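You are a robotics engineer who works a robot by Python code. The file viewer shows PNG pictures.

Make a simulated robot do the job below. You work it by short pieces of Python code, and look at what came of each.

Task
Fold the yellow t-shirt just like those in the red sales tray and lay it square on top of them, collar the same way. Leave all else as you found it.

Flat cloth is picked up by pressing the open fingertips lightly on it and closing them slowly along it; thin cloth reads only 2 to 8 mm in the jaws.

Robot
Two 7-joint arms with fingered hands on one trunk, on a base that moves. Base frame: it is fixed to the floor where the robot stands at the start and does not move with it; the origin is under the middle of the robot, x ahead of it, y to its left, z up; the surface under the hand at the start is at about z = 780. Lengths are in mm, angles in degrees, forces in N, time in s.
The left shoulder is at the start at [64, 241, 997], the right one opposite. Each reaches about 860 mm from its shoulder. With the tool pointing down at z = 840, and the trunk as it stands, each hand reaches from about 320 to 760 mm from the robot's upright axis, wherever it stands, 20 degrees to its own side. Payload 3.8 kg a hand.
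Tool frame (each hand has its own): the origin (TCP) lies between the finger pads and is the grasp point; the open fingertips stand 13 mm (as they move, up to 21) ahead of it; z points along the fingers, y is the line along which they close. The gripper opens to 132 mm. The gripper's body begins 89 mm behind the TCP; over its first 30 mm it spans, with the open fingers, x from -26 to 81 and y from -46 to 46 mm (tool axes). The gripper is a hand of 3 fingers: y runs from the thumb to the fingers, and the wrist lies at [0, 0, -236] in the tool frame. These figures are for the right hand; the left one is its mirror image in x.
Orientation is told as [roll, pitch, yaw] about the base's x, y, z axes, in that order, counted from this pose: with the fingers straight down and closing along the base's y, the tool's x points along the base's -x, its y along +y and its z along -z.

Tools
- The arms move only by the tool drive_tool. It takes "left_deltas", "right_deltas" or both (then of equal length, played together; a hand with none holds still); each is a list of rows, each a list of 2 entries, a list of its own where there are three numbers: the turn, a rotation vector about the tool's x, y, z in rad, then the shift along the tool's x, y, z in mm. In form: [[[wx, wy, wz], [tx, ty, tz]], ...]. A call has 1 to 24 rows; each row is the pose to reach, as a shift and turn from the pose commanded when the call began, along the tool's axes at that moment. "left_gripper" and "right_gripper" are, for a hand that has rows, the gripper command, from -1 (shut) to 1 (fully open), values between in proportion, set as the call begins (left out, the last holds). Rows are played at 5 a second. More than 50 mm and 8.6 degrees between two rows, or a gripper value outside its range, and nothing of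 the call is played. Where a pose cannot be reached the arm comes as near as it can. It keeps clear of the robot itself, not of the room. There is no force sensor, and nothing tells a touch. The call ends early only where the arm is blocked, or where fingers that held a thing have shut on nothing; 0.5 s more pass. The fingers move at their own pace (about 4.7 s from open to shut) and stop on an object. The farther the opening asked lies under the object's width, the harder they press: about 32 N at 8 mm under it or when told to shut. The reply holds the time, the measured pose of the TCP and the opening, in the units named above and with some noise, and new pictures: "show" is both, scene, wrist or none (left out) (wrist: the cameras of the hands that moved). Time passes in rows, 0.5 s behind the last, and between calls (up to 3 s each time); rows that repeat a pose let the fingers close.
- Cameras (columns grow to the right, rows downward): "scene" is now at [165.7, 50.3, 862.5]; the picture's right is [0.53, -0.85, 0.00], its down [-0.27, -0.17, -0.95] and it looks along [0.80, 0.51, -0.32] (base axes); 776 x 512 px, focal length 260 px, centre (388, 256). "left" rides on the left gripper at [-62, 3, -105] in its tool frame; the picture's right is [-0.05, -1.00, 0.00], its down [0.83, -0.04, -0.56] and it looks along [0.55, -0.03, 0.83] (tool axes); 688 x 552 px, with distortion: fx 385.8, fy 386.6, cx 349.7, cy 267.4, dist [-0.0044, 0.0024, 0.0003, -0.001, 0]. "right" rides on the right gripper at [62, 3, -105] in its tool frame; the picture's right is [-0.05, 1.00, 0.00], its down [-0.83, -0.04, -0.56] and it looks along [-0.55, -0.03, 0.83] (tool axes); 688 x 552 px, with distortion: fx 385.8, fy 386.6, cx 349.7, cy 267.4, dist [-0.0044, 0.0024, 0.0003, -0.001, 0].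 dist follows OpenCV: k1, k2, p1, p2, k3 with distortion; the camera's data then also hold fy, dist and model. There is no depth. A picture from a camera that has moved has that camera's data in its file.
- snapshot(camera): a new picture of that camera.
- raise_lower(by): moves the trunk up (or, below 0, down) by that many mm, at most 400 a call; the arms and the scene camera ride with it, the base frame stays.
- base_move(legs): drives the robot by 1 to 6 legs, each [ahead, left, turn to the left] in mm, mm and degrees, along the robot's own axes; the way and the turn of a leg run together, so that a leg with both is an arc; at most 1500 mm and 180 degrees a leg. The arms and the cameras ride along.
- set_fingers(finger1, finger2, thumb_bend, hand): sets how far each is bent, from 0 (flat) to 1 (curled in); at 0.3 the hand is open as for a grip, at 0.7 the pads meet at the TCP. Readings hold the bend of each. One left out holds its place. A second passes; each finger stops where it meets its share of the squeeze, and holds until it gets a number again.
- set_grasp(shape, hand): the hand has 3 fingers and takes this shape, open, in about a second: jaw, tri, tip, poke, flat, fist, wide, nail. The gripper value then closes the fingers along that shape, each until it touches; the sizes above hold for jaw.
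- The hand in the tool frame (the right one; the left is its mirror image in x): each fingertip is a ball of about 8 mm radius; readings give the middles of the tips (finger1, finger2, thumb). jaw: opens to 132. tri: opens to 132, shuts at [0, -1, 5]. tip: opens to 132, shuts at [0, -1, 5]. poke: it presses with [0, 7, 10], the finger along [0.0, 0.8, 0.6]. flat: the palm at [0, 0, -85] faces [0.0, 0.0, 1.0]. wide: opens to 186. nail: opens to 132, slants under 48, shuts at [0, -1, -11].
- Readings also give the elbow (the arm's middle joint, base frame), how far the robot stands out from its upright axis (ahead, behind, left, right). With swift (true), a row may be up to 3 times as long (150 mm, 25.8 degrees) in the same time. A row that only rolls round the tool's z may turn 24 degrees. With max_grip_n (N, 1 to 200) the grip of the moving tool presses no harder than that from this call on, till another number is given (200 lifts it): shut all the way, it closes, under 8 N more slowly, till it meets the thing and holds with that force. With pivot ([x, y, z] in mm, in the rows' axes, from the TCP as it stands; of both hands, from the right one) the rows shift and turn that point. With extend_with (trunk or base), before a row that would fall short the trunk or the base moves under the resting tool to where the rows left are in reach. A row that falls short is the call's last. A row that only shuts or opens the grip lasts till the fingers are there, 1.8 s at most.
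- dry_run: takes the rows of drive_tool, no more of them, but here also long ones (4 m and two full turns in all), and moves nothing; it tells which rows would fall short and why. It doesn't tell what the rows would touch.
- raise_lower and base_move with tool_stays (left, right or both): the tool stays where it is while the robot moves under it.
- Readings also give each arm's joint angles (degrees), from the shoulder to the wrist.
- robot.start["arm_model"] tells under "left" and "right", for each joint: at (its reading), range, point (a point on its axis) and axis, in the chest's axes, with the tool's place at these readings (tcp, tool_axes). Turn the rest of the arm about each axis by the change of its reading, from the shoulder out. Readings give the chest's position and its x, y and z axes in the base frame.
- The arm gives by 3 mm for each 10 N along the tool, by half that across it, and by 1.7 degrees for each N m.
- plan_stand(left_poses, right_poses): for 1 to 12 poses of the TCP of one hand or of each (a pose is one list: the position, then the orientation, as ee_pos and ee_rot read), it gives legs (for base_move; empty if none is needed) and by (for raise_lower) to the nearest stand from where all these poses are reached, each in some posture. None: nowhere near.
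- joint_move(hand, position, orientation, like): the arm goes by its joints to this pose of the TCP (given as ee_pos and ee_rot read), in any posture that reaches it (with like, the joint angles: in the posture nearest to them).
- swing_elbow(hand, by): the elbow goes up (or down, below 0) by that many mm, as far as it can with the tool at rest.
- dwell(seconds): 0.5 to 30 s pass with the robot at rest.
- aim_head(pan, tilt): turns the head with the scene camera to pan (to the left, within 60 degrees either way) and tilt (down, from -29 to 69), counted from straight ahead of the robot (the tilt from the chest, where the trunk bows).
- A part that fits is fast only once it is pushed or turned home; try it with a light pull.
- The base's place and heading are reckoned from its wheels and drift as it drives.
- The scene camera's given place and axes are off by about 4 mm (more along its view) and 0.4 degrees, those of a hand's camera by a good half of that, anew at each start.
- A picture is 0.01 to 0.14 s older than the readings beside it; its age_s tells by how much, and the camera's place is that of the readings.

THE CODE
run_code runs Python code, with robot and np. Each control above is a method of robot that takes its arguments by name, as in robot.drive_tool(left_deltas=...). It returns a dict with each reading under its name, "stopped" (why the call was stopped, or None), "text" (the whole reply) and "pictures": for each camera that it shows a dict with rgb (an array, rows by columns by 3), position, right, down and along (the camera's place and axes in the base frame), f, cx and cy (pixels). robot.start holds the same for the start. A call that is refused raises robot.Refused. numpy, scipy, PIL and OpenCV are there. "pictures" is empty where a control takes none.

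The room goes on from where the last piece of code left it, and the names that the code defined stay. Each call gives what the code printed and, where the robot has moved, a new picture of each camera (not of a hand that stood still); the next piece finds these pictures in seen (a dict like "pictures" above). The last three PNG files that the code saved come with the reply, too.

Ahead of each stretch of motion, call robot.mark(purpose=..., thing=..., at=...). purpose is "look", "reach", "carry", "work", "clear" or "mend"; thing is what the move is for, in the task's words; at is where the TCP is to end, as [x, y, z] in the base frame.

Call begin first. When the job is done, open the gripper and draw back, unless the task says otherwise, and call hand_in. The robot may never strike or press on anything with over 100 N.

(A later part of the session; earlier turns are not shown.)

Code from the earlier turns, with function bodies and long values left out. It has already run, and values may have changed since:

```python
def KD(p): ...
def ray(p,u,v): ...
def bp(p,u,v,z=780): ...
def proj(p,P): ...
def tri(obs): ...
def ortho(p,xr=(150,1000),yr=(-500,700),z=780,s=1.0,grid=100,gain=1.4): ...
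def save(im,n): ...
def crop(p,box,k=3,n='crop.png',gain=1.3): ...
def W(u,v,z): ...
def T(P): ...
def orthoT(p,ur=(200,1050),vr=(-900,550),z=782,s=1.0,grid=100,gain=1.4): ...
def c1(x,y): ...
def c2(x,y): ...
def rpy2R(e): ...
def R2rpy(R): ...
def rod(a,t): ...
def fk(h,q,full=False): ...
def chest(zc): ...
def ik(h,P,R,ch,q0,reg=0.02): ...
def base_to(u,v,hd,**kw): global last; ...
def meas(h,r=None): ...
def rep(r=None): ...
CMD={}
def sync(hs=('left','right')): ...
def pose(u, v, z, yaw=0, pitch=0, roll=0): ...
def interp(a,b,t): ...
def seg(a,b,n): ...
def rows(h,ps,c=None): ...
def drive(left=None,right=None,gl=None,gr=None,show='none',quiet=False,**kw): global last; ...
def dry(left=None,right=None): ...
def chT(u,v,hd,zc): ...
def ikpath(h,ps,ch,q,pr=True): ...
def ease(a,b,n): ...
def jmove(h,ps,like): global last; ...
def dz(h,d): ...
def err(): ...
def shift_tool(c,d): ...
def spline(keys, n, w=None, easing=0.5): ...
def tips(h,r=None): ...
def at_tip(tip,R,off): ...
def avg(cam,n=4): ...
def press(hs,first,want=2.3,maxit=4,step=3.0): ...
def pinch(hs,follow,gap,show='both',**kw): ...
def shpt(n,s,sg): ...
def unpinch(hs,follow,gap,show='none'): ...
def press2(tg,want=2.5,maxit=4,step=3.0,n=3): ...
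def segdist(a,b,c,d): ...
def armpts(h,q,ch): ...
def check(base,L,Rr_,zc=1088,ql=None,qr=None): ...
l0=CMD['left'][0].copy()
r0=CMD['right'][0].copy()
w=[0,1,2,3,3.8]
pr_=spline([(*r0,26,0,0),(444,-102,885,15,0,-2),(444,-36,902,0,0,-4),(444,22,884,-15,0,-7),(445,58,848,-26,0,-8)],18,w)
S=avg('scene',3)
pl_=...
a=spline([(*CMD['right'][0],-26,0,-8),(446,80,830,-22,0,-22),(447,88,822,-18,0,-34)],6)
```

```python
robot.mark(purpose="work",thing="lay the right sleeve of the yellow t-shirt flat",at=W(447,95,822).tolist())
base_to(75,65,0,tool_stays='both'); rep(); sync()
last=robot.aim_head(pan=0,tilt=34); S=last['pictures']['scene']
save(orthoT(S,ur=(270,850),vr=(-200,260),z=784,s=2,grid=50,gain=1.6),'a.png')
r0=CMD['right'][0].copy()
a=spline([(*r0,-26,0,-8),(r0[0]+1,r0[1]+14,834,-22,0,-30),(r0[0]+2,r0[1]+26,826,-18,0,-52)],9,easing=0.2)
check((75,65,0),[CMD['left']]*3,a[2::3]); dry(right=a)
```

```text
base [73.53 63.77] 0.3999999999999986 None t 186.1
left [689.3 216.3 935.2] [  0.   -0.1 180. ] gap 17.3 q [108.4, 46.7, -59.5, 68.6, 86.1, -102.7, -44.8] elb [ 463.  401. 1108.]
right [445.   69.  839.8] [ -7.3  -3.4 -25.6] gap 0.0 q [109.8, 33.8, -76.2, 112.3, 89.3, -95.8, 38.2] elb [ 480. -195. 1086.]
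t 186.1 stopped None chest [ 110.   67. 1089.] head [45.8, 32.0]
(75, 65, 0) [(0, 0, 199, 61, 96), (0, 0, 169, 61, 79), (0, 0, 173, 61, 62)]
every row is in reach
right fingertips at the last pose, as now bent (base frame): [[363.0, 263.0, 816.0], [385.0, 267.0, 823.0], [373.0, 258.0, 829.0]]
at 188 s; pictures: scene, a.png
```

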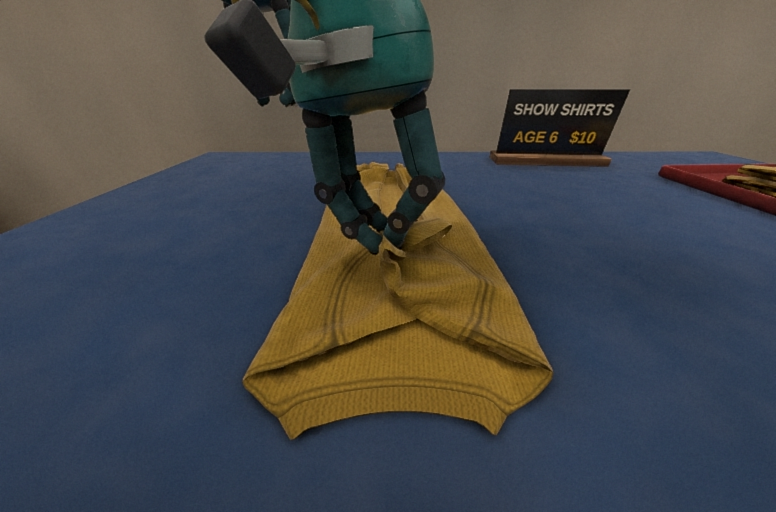

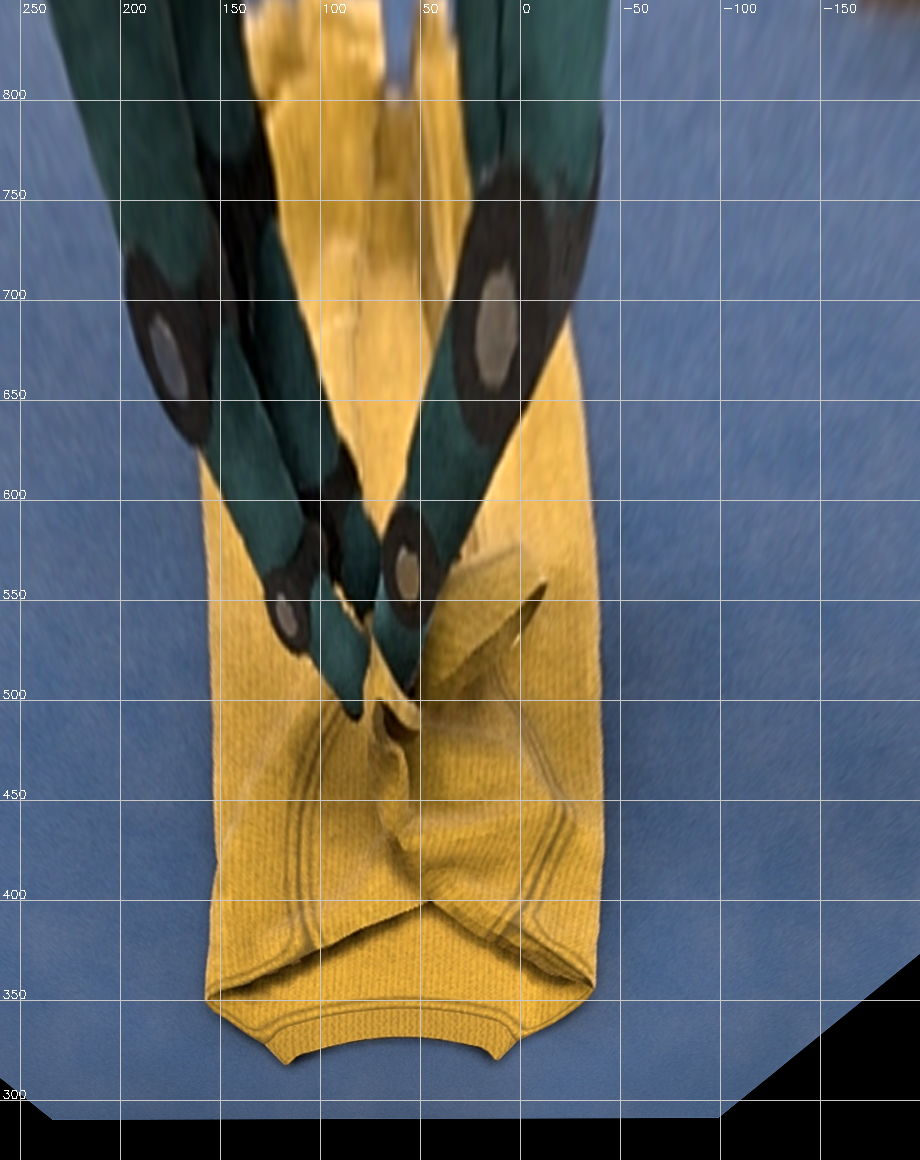

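```python
a=spline([(*r0,-26,0,-8),(r0[0]+1,r0[1]+10,835,-22,0,-30),(r0[0]+2,r0[1]+20,827,-18,0,-52)],9,easing=0.2)
drive(right=a,show='scene',quiet=True); S=last['pictures']['scene']
save(orthoT(S,ur=(270,850),vr=(-200,260),z=784,s=2,grid=50,gain=1.6),'a.png')
```

```text
at 190 s; pictures: scene, right, a.png
```

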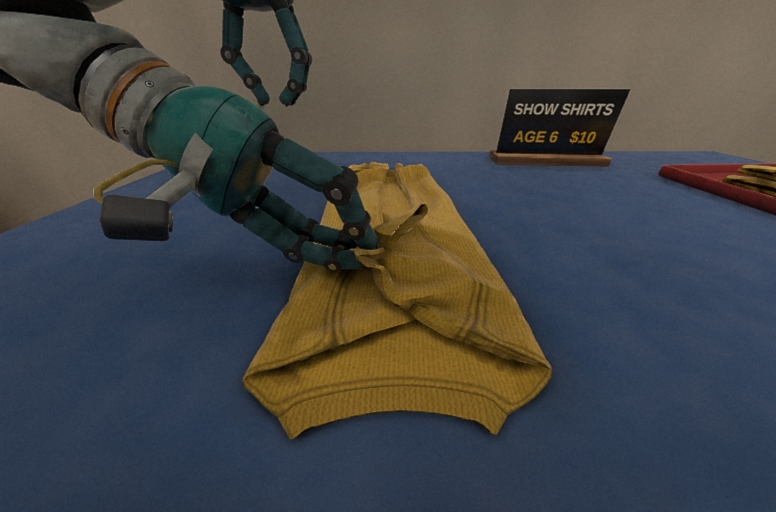

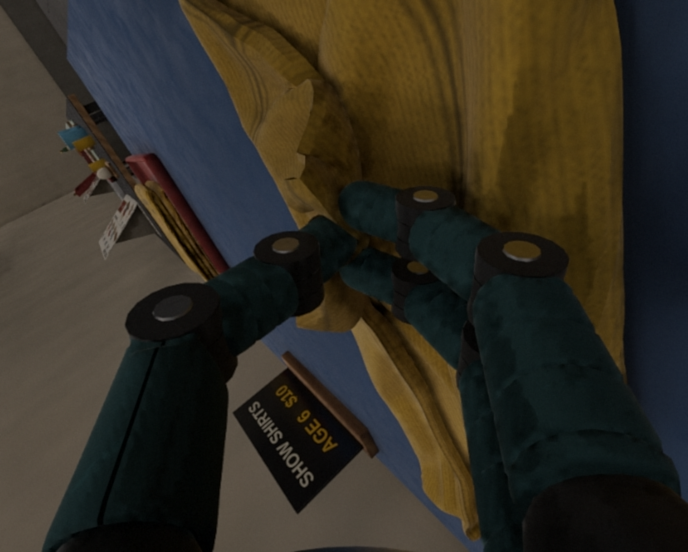

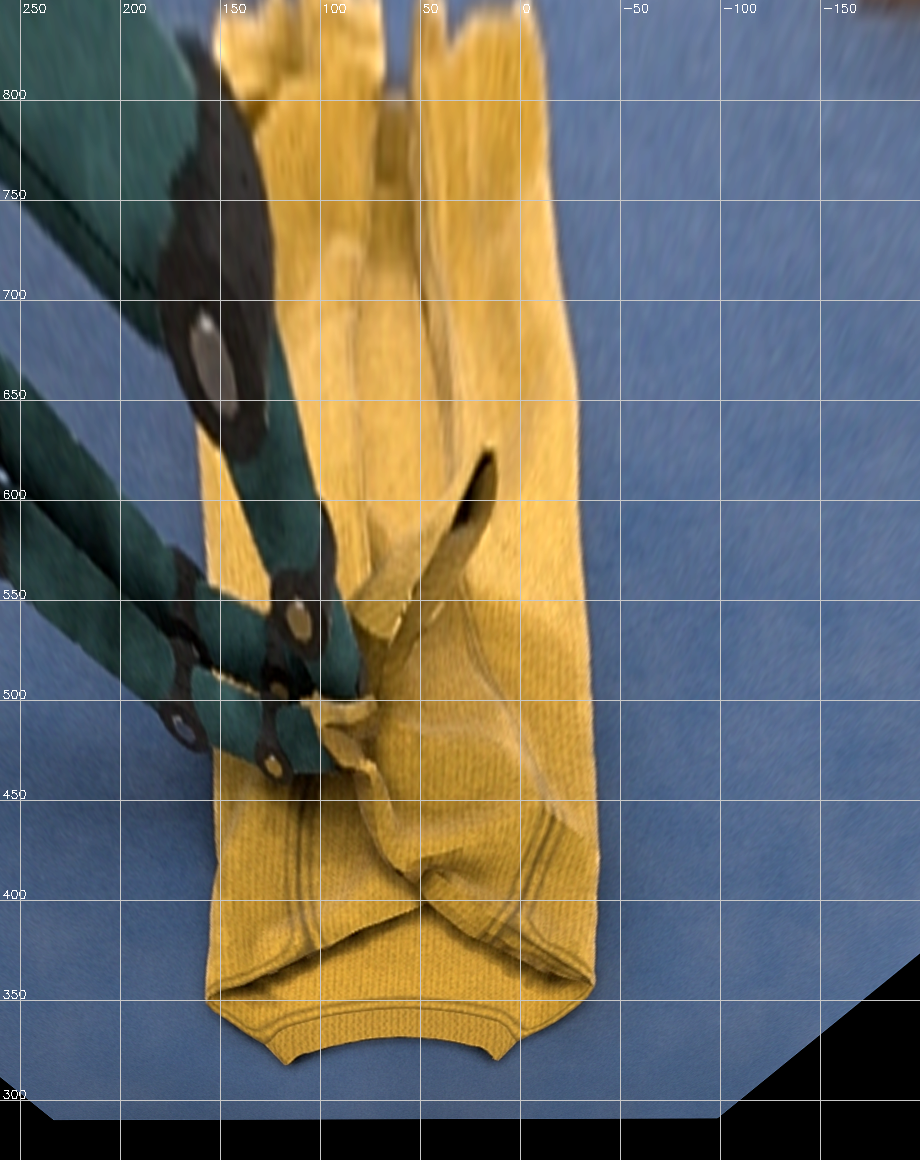

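```python
robot.mark(purpose="clear",thing="right sleeve of the yellow t-shirt",at=W(470,60,900).tolist())
drive(right=seg(CMD['right'],shift_tool(CMD['right'],[0,-8,0]),4),gr=20,quiet=True)
r0=CMD['right'][0].copy()
a=spline([(*r0,-18,0,-52),(r0[0]+4,r0[1]+26,830,-16,0,-34),(r0[0]+8,r0[1]+45,836,-12,0,-18),(r0[0]+8,r0[1]+30,880,-5,0,-5),(r0[0]+10,r0[1]-30,905,0,0,0)],14,easing=0.2)
drive(right=a,show='both',quiet=True); S=last['pictures']['scene']; Rr=last['pictures']['right']
save(orthoT(Rr,ur=(330,850),vr=(-100,230),z=792,s=2,grid=50,gain=1.9),'a.png')
```

```text
at 194 s; pictures: scene, right, a.png
```

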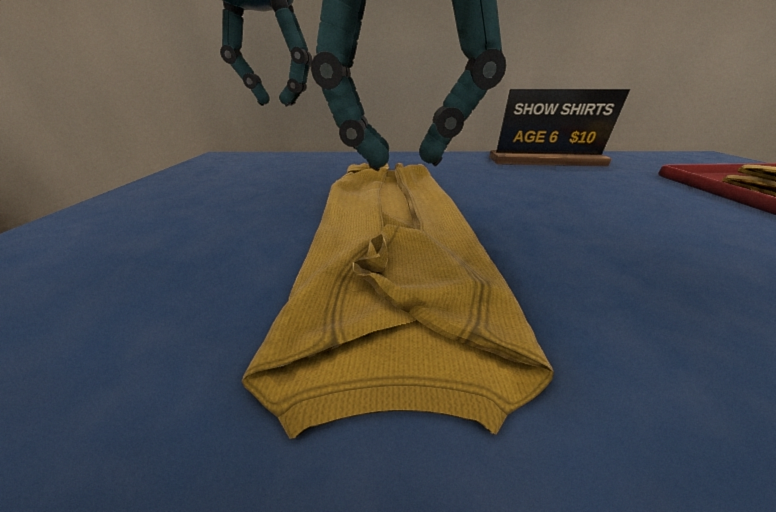

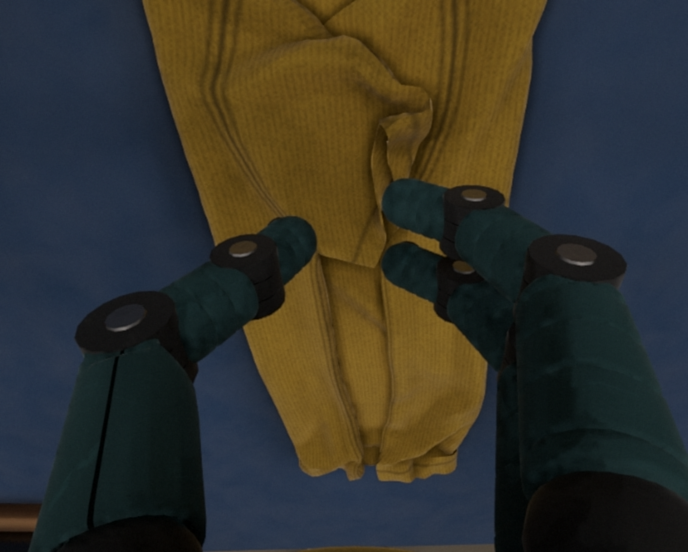

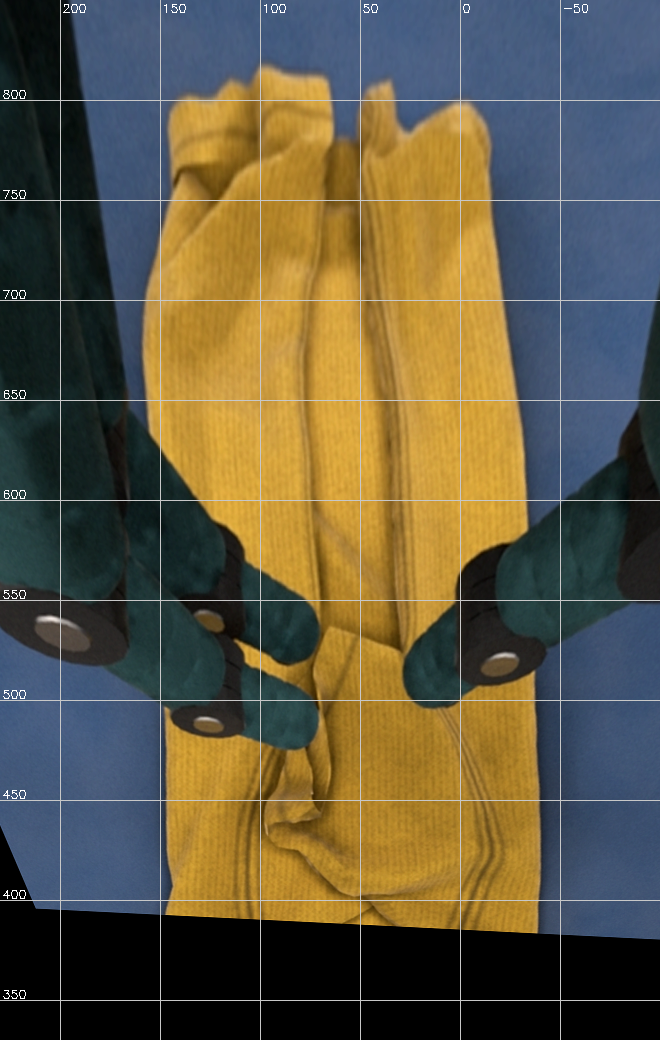

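```python
robot.mark(purpose="work",thing="smooth the right cuff of the yellow t-shirt",at=W(455,110,816).tolist())
r0=CMD['right'][0].copy()
a=spline([(*r0,0),(455,22,850,0),(455,40,819,0),(455,75,816,0),(455,112,815,0),(470,105,860,0),(520,40,905,10)],18,w=[0,3,6,9,12,15,18],easing=0)
drive(right=a,gr=10,quiet=True,show='scene'); S=last['pictures']['scene']; crop(S,(240,140,560,440),3,'a.png',1.6)
robot.mark(purpose="reach",thing="hem of the yellow t-shirt",at=W(770,15,800).tolist())
base_to(112,65,0); sync(); rep()
```

```text
base [109.18  66.26] -0.3000000000000007 None t 199.7
left [729.5 214.3 933.9] [  0.   -0.1 179.7] gap 17.3 q [108.6, 46.7, -59.4, 68.7, 86.2, -102.8, -44.7] elb [ 504.  401. 1107.]
right [558.9  38.3 904. ] [0.1 0.  9.4] gap 10.0 q [132.0, 48.3, -95.3, 106.6, 107.9, -74.0, -17.9] elb [ 487. -244. 1214.]
t 199.7 stopped None chest [ 150.   68. 1088.] head [0.0, 34.1]
at 200 s; pictures: scene, right, left, a.png
```

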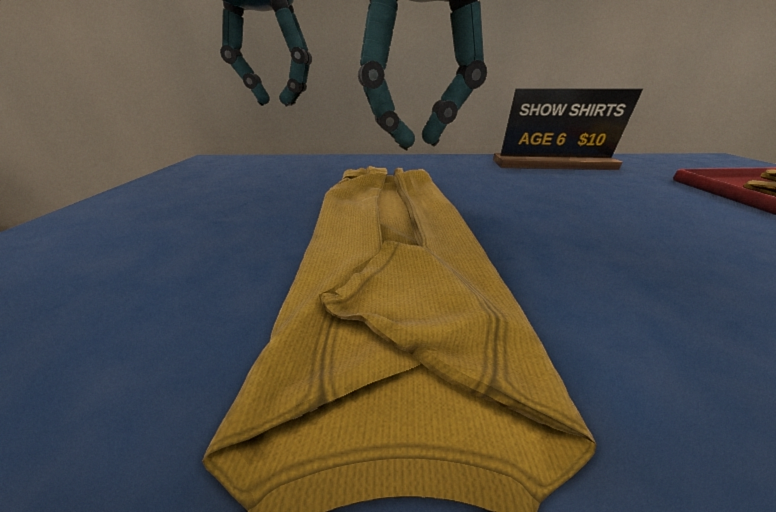

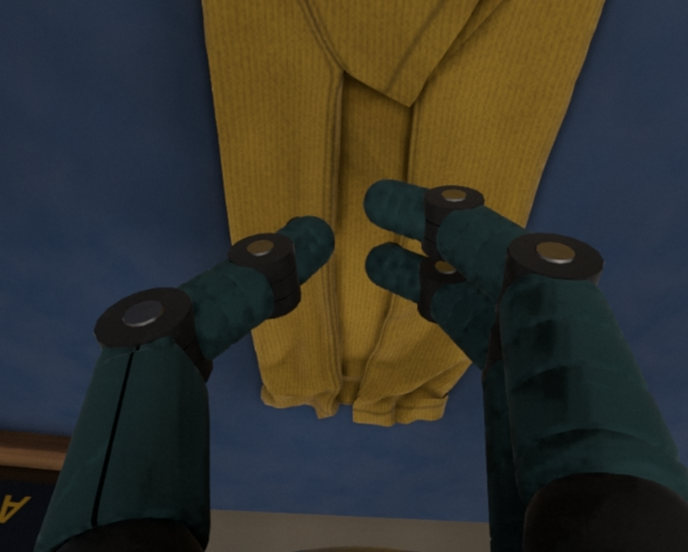

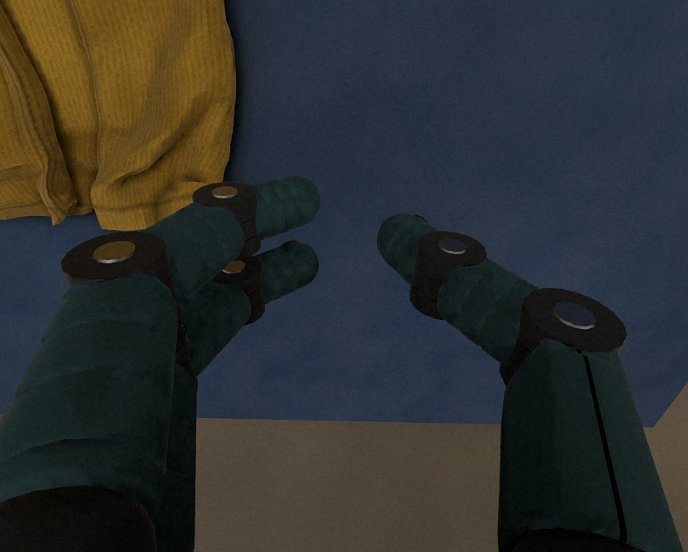

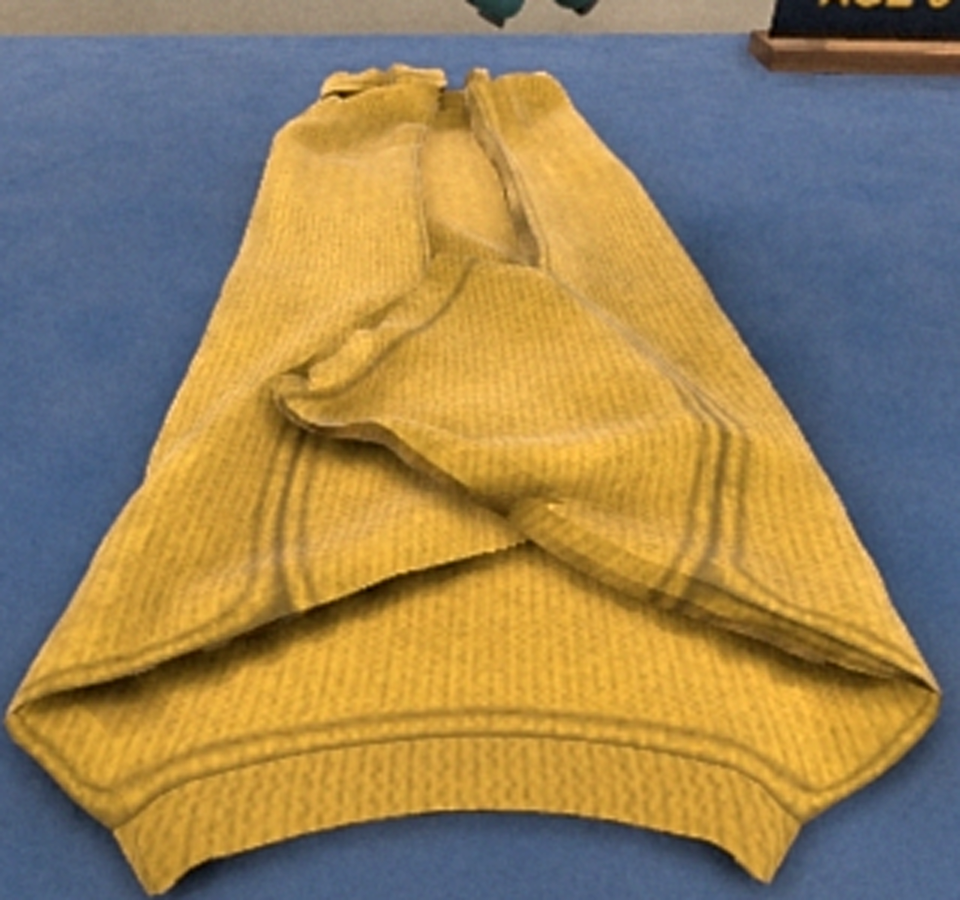

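```python
l0=CMD['left'][0].copy(); r0=CMD['right'][0].copy()
pl_=spline([(*l0,-180,0,0),(752,160,900,-232,0,-7),(764,116,852,-270,0,-12)],15,easing=0.2)
pr_=spline([(*r0,9.4,0,0),(690,15,895,55,0,7),(764,8,846,90,0,12)],15,easing=0.2)
check((109,66,0),pl_[2::4],pr_[2::4]); dry(pl_,pr_)
drive(left=pl_,right=pr_,gl=36,gr=36,show='wrist')
Ll=last['pictures']['left'];Rr=last['pictures']['right']
save(np.hstack([orthoT(Ll,ur=(670,850),vr=(20,200),z=802,s=3.8,grid=25,gain=1.8),orthoT(Rr,ur=(670,850),vr=(-70,110),z=796,s=3.8,grid=25,gain=1.9)]),'b.png')
```

```text
(109, 66, 0) [(0, 0, 216, 55, 92), (0, 0, 172, 48, 77), (0, 0, 133, 42, 59), (0, 0, 108, 36, 37)]
every row is in reach
left fingertips at the last pose, as now bent (base frame): [[633.0, 413.0, 846.0], [643.0, 392.0, 851.0], [670.0, 417.0, 849.0]]
right fingertips at the last pose, as now bent (base frame): [[689.0, 297.0, 839.0], [680.0, 318.0, 844.0], [709.0, 318.0, 843.0]]
left [763.  115.7 852.8] [-0.2 12.  89.8] gap 34.8 q [104.4, 32.6, -59.1, 51.8, 85.8, -87.7, -140.1] elb [ 517.  334. 1062.]
right [763.4   8.4 847. ] [ -0.1 -12.3  90.2] gap 36.2 q [112.9, 36.9, -83.2, 52.5, 106.8, -76.5, -142.3] elb [ 516. -208. 1104.]
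t 203.1 stopped None chest [ 149.   68. 1089.] head [0.0, 34.1]
at 203 s; pictures: scene, right, left, b.png
```

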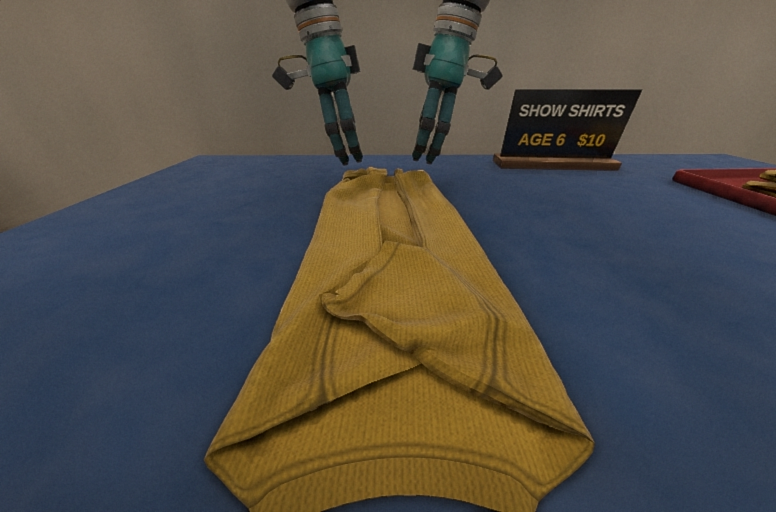

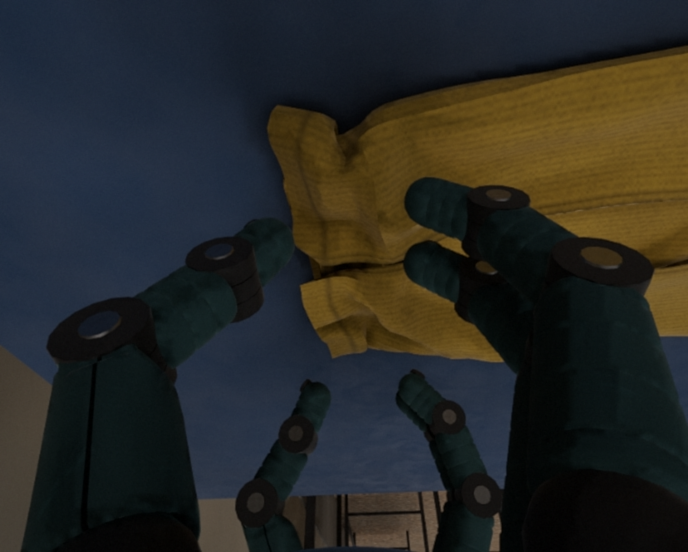

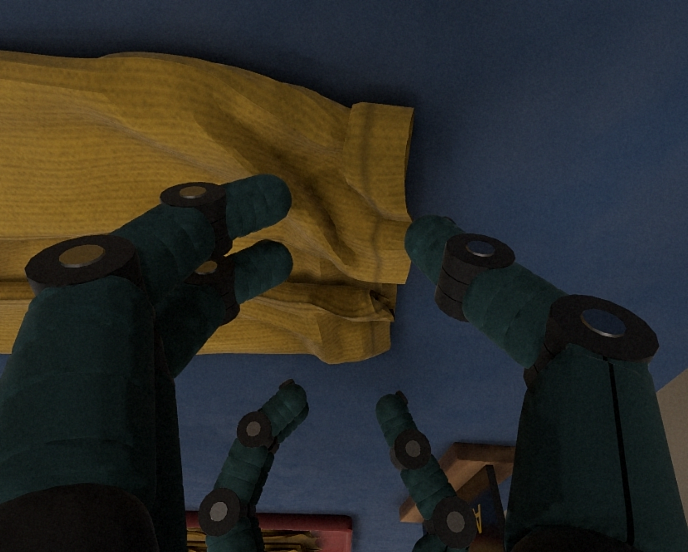

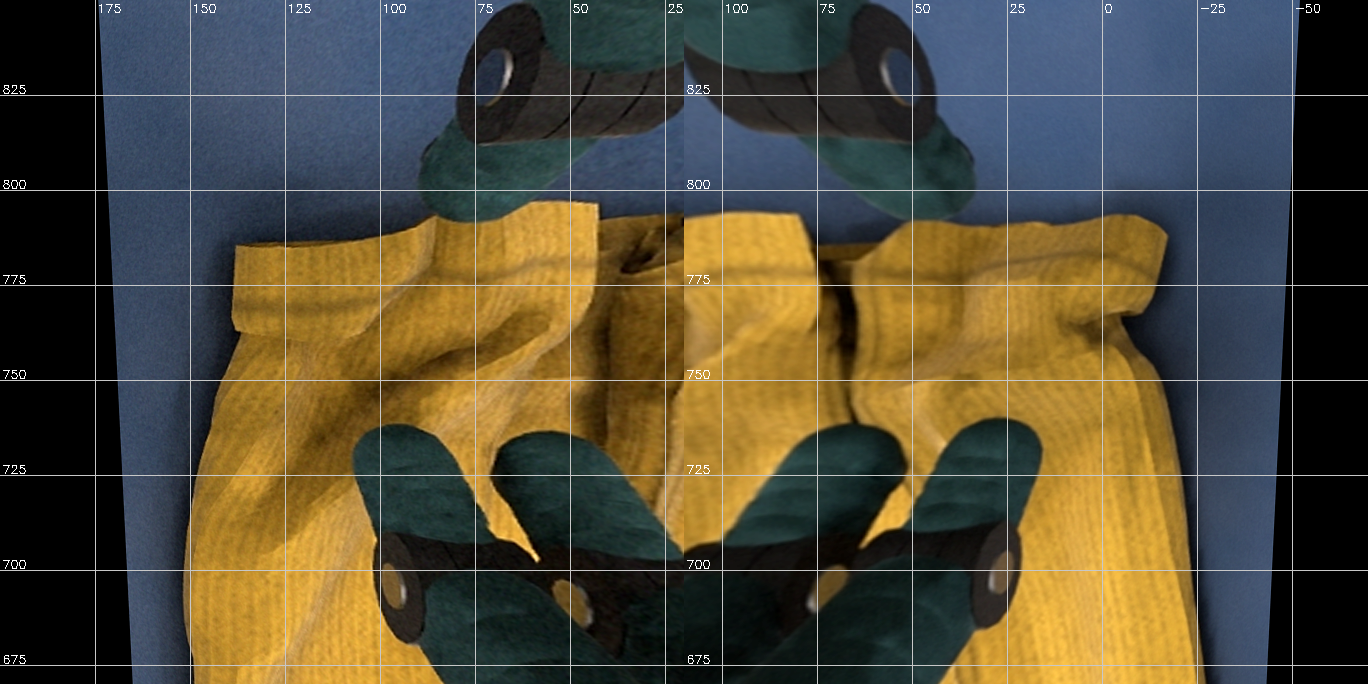

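```python
a=ease(CMD['left'],pose(773,113,826,-270,4,-7),5); b=ease(CMD['right'],pose(776,15,820,90,4,7),5); dry(a,b)
drive(left=a,right=b,quiet=True); err()
press2({'left':pose(773,113,804,-270,4,-7),'right':pose(776,15,798,90,4,7)},n=4)
pinch(('left','right'),12,36,show='wrist')
La=last['pictures']['left'];Ra=last['pictures']['right']
save(np.hstack([crop(La,(200,100,500,400),2.2,'a.png',1.8),crop(Ra,(200,100,500,400),2.2,'a.png',2)]),'a.png')
robot.mark(purpose="work",thing="fold the yellow t-shirt in half",at=W(355,15,825).tolist())
l0=CMD['left'][0].copy(); r0=CMD['right'][0].copy(); print(l0,r0)
pl_=spline([(*l0,-270,4,-7),(l0[0]-12,l0[1],858,-270,0,-7),(l0[0]-62,l0[1],925,-270,-6,-7)],10)
pr_=spline([(*r0,90,4,7),(r0[0]-12,r0[1],852,90,0,7),(r0[0]-62,r0[1],919,90,-6,7)],10)
drive(left=pl_,right=pr_,quiet=True); err()
```

```text
every row is in reach
left fingertips at the last pose, as now bent (base frame): [[634.0, 411.0, 822.0], [644.0, 390.0, 825.0], [687.0, 421.0, 821.0]]
right fingertips at the last pose, as now bent (base frame): [[685.0, 302.0, 816.0], [676.0, 324.0, 819.0], [729.0, 334.0, 815.0]]
  left z 826.9 dev [-1.2 -0.3  0.9] rot [-0.1  0.1 -0.2] gap 34.8 [[-12.3, 26.2, 4.7], [11.6, 26.0, 4.8], [-0.2, -26.8, 4.0]]
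  right z 821.0 dev [-1.2 -0.3  1. ] rot [-0.1 -0.1 -0.1] gap 36.2 [[12.6, 26.2, 4.6], [-11.8, 26.4, 5.2], [-0.5, -27.0, 4.5]]
{'left': (806.5, 1.6), 'right': (800.4, 1.4)}
{'left': (806.0, 2.0), 'right': (799.5, 1.6)}
  left z 806.9 dev [-2.  -0.5  3. ] rot [-0.1  0.2 -0.3] gap 0.0 [[-12.1, 8.2, 4.9], [13.0, 6.2, 5.9], [0.1, -9.7, 5.1]]
  right z 800.9 dev [-1.6  0.7  3.2] rot [-0.  -0.1 -0.1] gap 0.0 [[11.5, 10.5, 4.4], [-11.6, 7.4, 6.8], [0.4, -9.1, 5.4]]
[761.03 113.1  803.93] [764.03  14.9  797.73]
  left z 925.8 dev [-1.7  0.3  0.8] rot [-0.  -0.  -0.2] gap 0.0 [[-11.4, 6.8, 4.4], [13.0, 6.2, 5.9], [-0.2, -9.0, 5.3]]
  right z 919.8 dev [-1.7  0.1  0.8] rot [-0.   0.   0.1] gap 0.0 [[11.5, 10.5, 4.4], [-11.6, 7.4, 6.8], [0.4, -9.1, 5.4]]
at 211 s; pictures: scene, right, left, a.png
```

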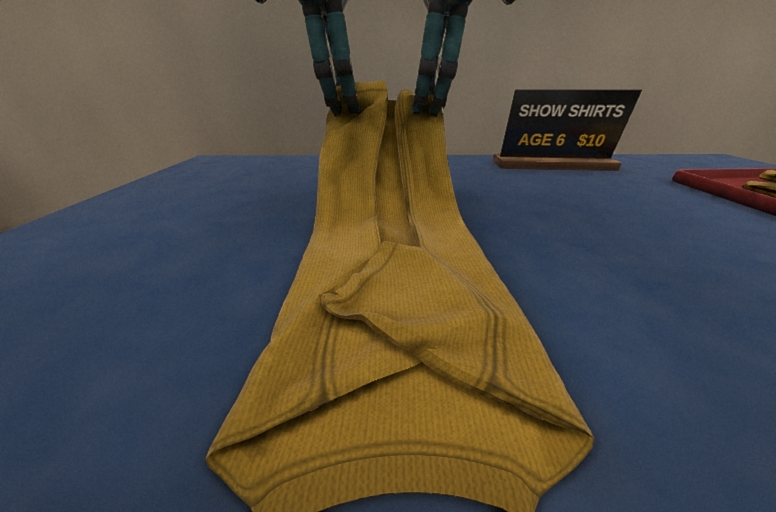

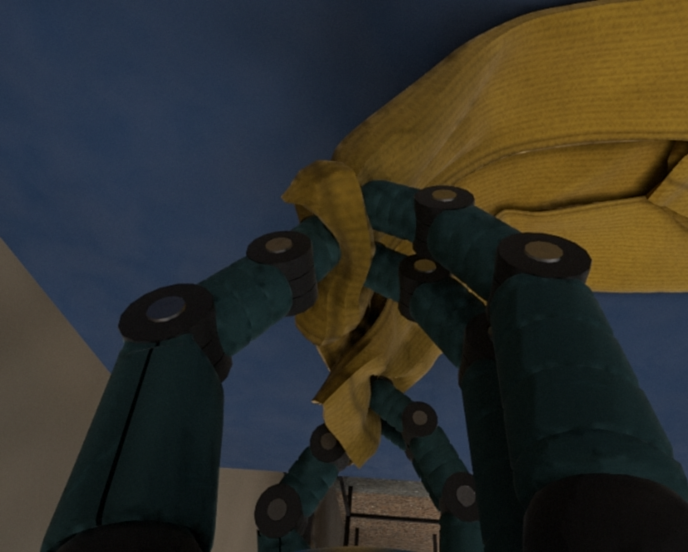

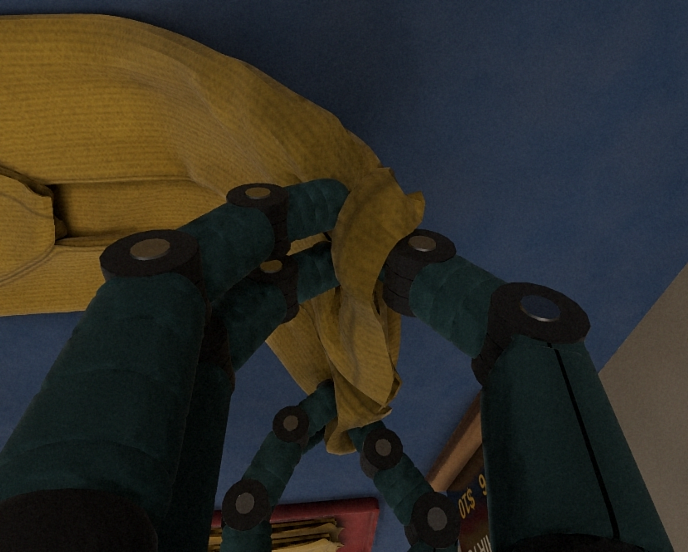

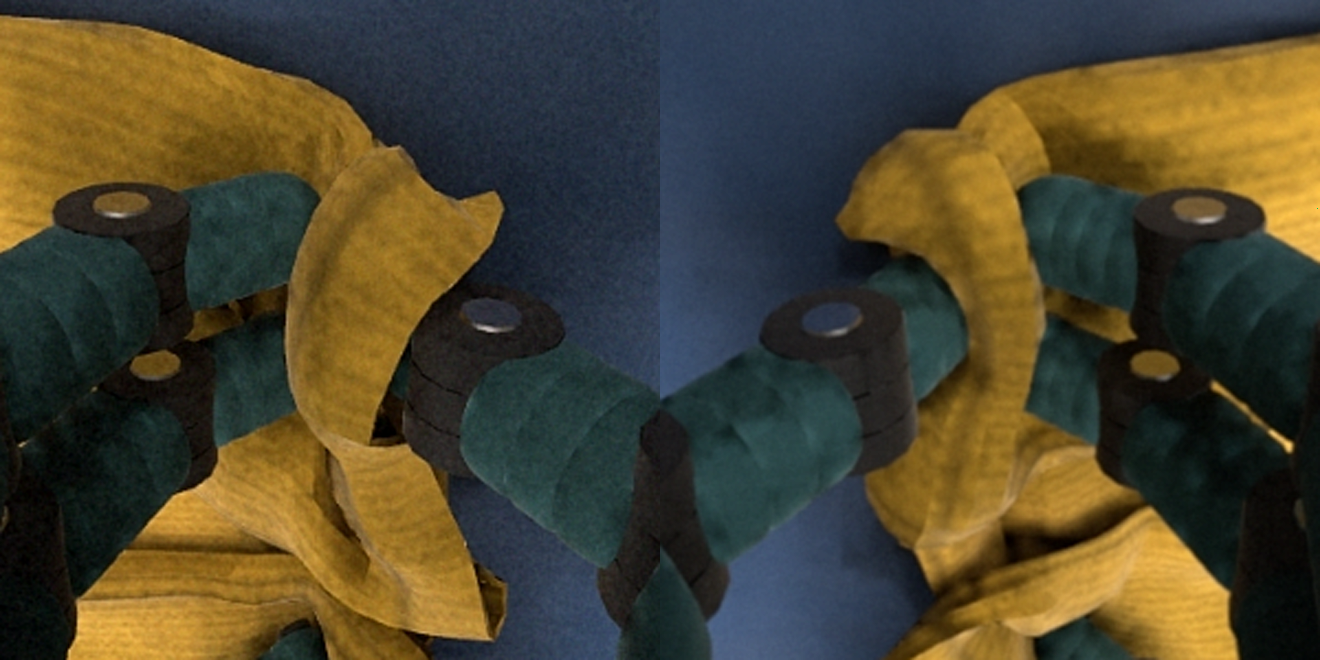

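```python
base_to(-80,66,0); sync(); l0=CMD['left'][0].copy(); r0=CMD['right'][0].copy(); print(l0,r0)
S=last['pictures']['scene']
um=(l0[0]+r0[0])/2
pl_=spline([(*l0,-270,-6,-7),(455,l0[1]+4,898,-270,-18,-7),(412,l0[1]+7,850,-270,-30,-7)],9)
pr_=spline([(*r0,90,-6,7),(456,r0[1]-4,892,90,-18,7),(413,r0[1]-7,844,90,-30,7)],9)
dry(pl_,pr_)
```

```text
base [-83.41  68.98] 0.10000000000000142 None t 213.6
[498.27 113.97 926.4 ] [501.59  16.02 919.9 ]
every row is in reach
left fingertips at the last pose, as now bent (base frame): [[322.0, 284.0, 841.0], [333.0, 263.0, 843.0], [340.0, 280.0, 850.0]]
right fingertips at the last pose, as now bent (base frame): [[374.0, 161.0, 833.0], [368.0, 184.0, 836.0], [385.0, 177.0, 844.0]]
at 214 s; pictures: scene, right, left
```

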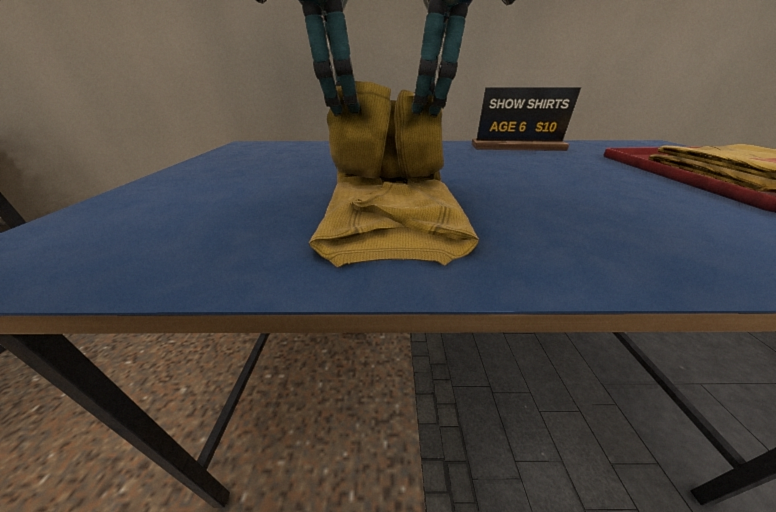

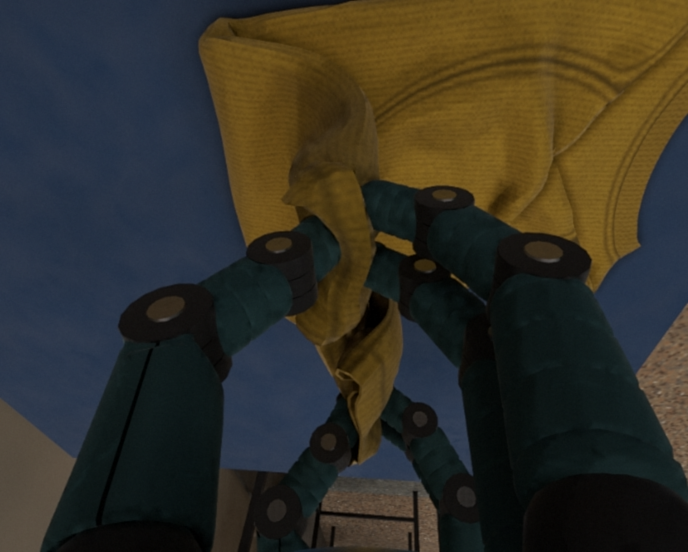

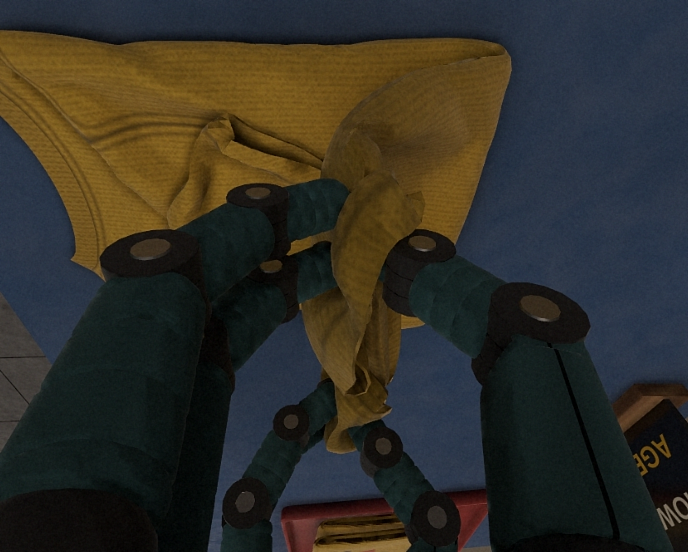

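```python
Ll=seen['left'];Rr=seen['right']
print('L fold',T(bp(Ll,512,60,798)),'neck',T(bp(Ll,72,260,790)),'R fold',T(bp(Rr,199,42,792)),'neck',T(bp(Rr,640,246,784)))
pl_=spline([(*l0,-270,-6,-7),(455,l0[1]+4,905,-270,-18,-7),(418,l0[1]+7,868,-270,-30,-7)],9)
pr_=spline([(*r0,90,-6,7),(456,r0[1]-4,899,90,-18,7),(419,r0[1]-7,862,90,-30,7)],9)
drive(left=pl_,right=pr_,quiet=True,show='both'); err()
Ll=last['pictures']['left'];Rr=last['pictures']['right']
save(np.hstack([orthoT(Ll,ur=(290,620),vr=(20,200),z=798,s=3,grid=25,gain=1.8),orthoT(Rr,ur=(290,620),vr=(-70,110),z=792,s=3,grid=25,gain=1.9)]),'b.png')
```

```text
L fold [599.24 141.14 798.  ] neck [318.86  -2.54 790.  ] R fold [591.67 -21.52 792.  ] neck [319.01 115.47 784.  ]
  left z 868.1 dev [ 0.2 -0.6  0.1] rot [ 0.   0.2 -0.1] gap 0.0 [[-11.4, 6.8, 4.4], [13.0, 6.2, 5.9], [-0.4, -10.0, 5.5]]
  right z 862.2 dev [0.3 0.  0.2] rot [0.2 0.2 0.1] gap 0.0 [[11.0, 9.6, 5.1], [-11.6, 7.4, 6.8], [0.4, -9.1, 5.4]]
at 216 s; pictures: scene, right, left, b.png
```

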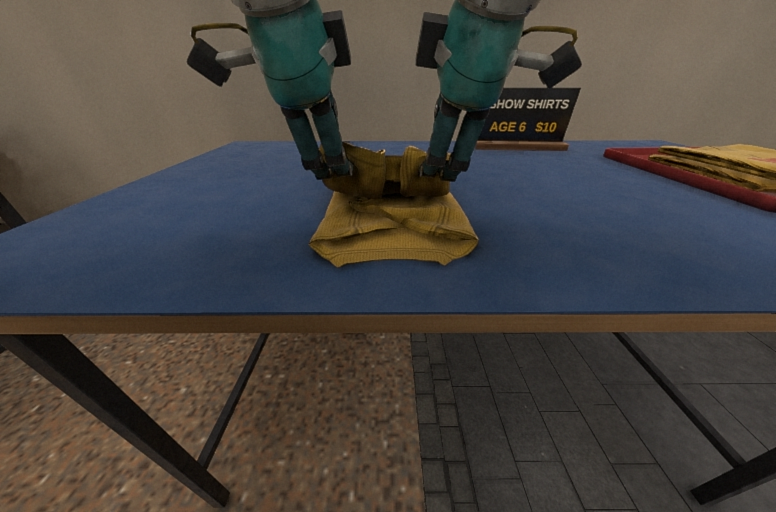

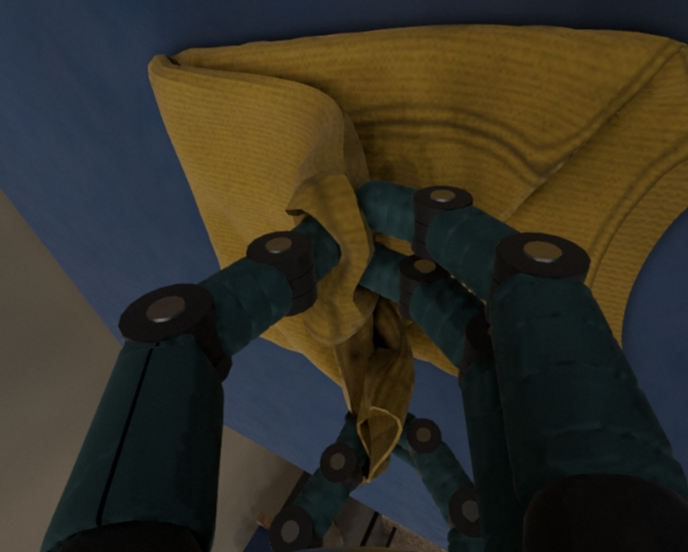

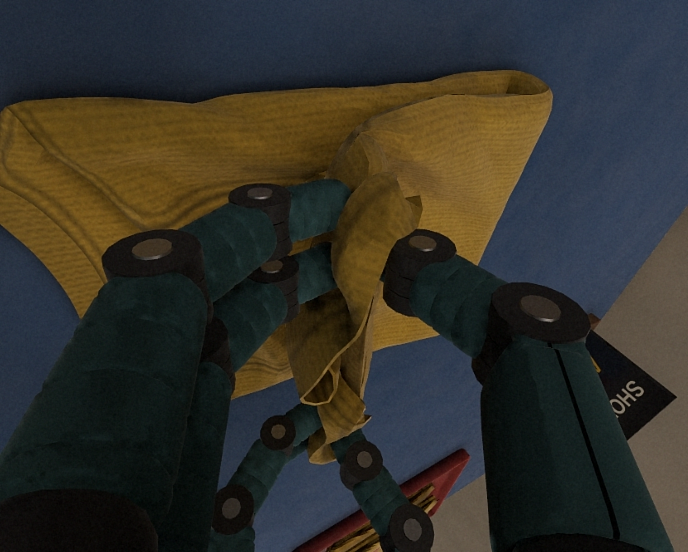

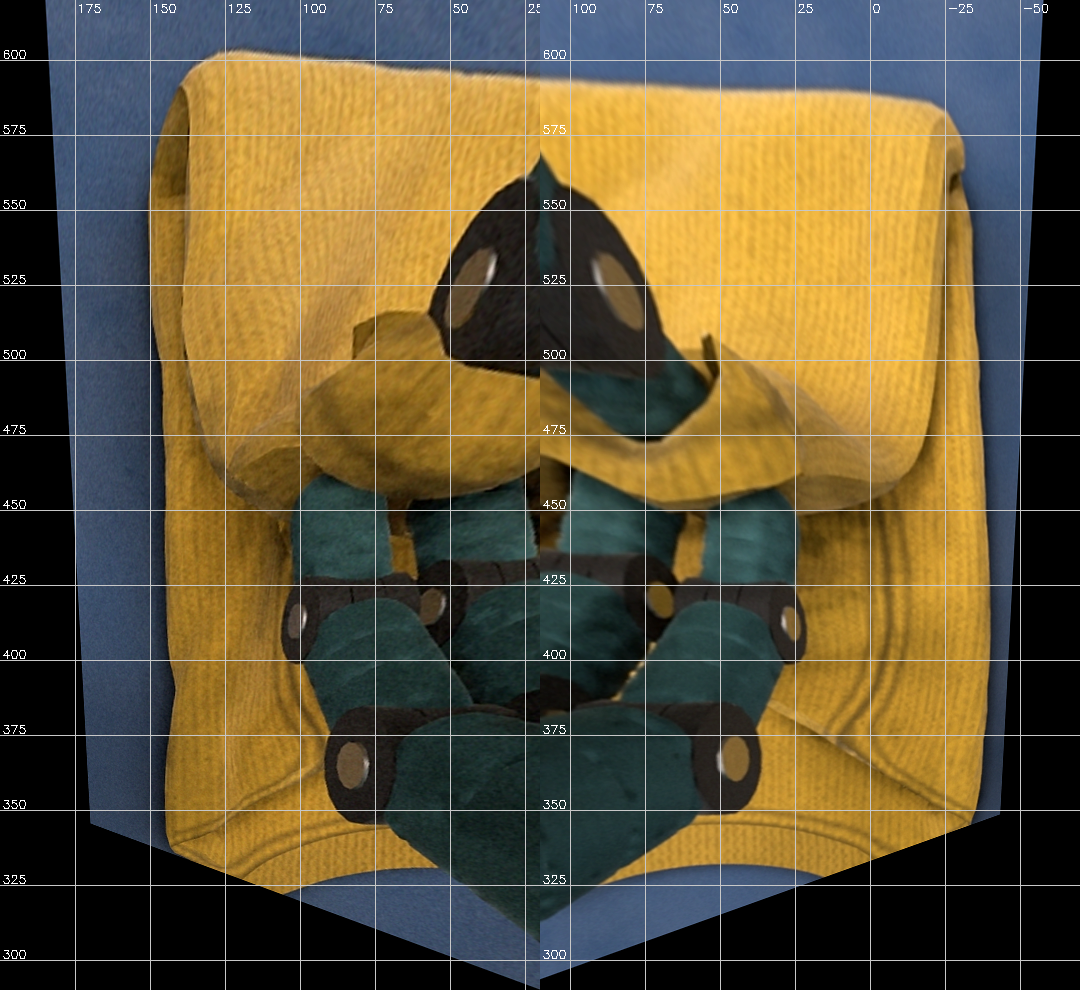

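```python
l0=CMD['left'][0].copy(); r0=CMD['right'][0].copy()
pl_=spline([(*l0,-270,-30,-7),(386,l0[1]+2,862,-270,-38,-7),(368,l0[1]+3,846,-270,-44,-7)],7)
pr_=spline([(*r0,90,-30,7),(392,r0[1]-1,856,90,-38,7),(377,r0[1]-2,840,90,-44,7)],7)
dry(pl_,pr_)
drive(left=pl_,right=pr_,quiet=True,show='both'); err()
Lb=last['pictures']['left'];Rb=last['pictures']['right']; S=last['pictures']['scene']
save(np.hstack([orthoT(Lb,ur=(290,620),vr=(20,200),z=804,s=3,grid=25,gain=1.8),orthoT(Rb,ur=(290,620),vr=(-70,110),z=798,s=3,grid=25,gain=1.9)]),'b.png')
```

```text
every row is in reach
left fingertips at the last pose, as now bent (base frame): [[282.0, 270.0, 837.0], [294.0, 249.0, 839.0], [298.0, 265.0, 849.0]]
right fingertips at the last pose, as now bent (base frame): [[345.0, 146.0, 828.0], [338.0, 169.0, 831.0], [353.0, 160.0, 842.0]]
  left z 846.1 dev [ 0.3 -1.1  0.1] rot [ 0.2  0.2 -0. ] gap 0.0 [[-11.5, 5.8, 4.0], [13.0, 6.2, 5.9], [-0.4, -10.0, 5.5]]
  right z 839.8 dev [ 0.1  0.5 -0.2] rot [0.3 0.2 0.2] gap 0.0 [[11.0, 9.6, 5.1], [-11.6, 7.4, 6.8], [0.4, -9.1, 5.4]]
at 219 s; pictures: scene, right, left, b.png
```

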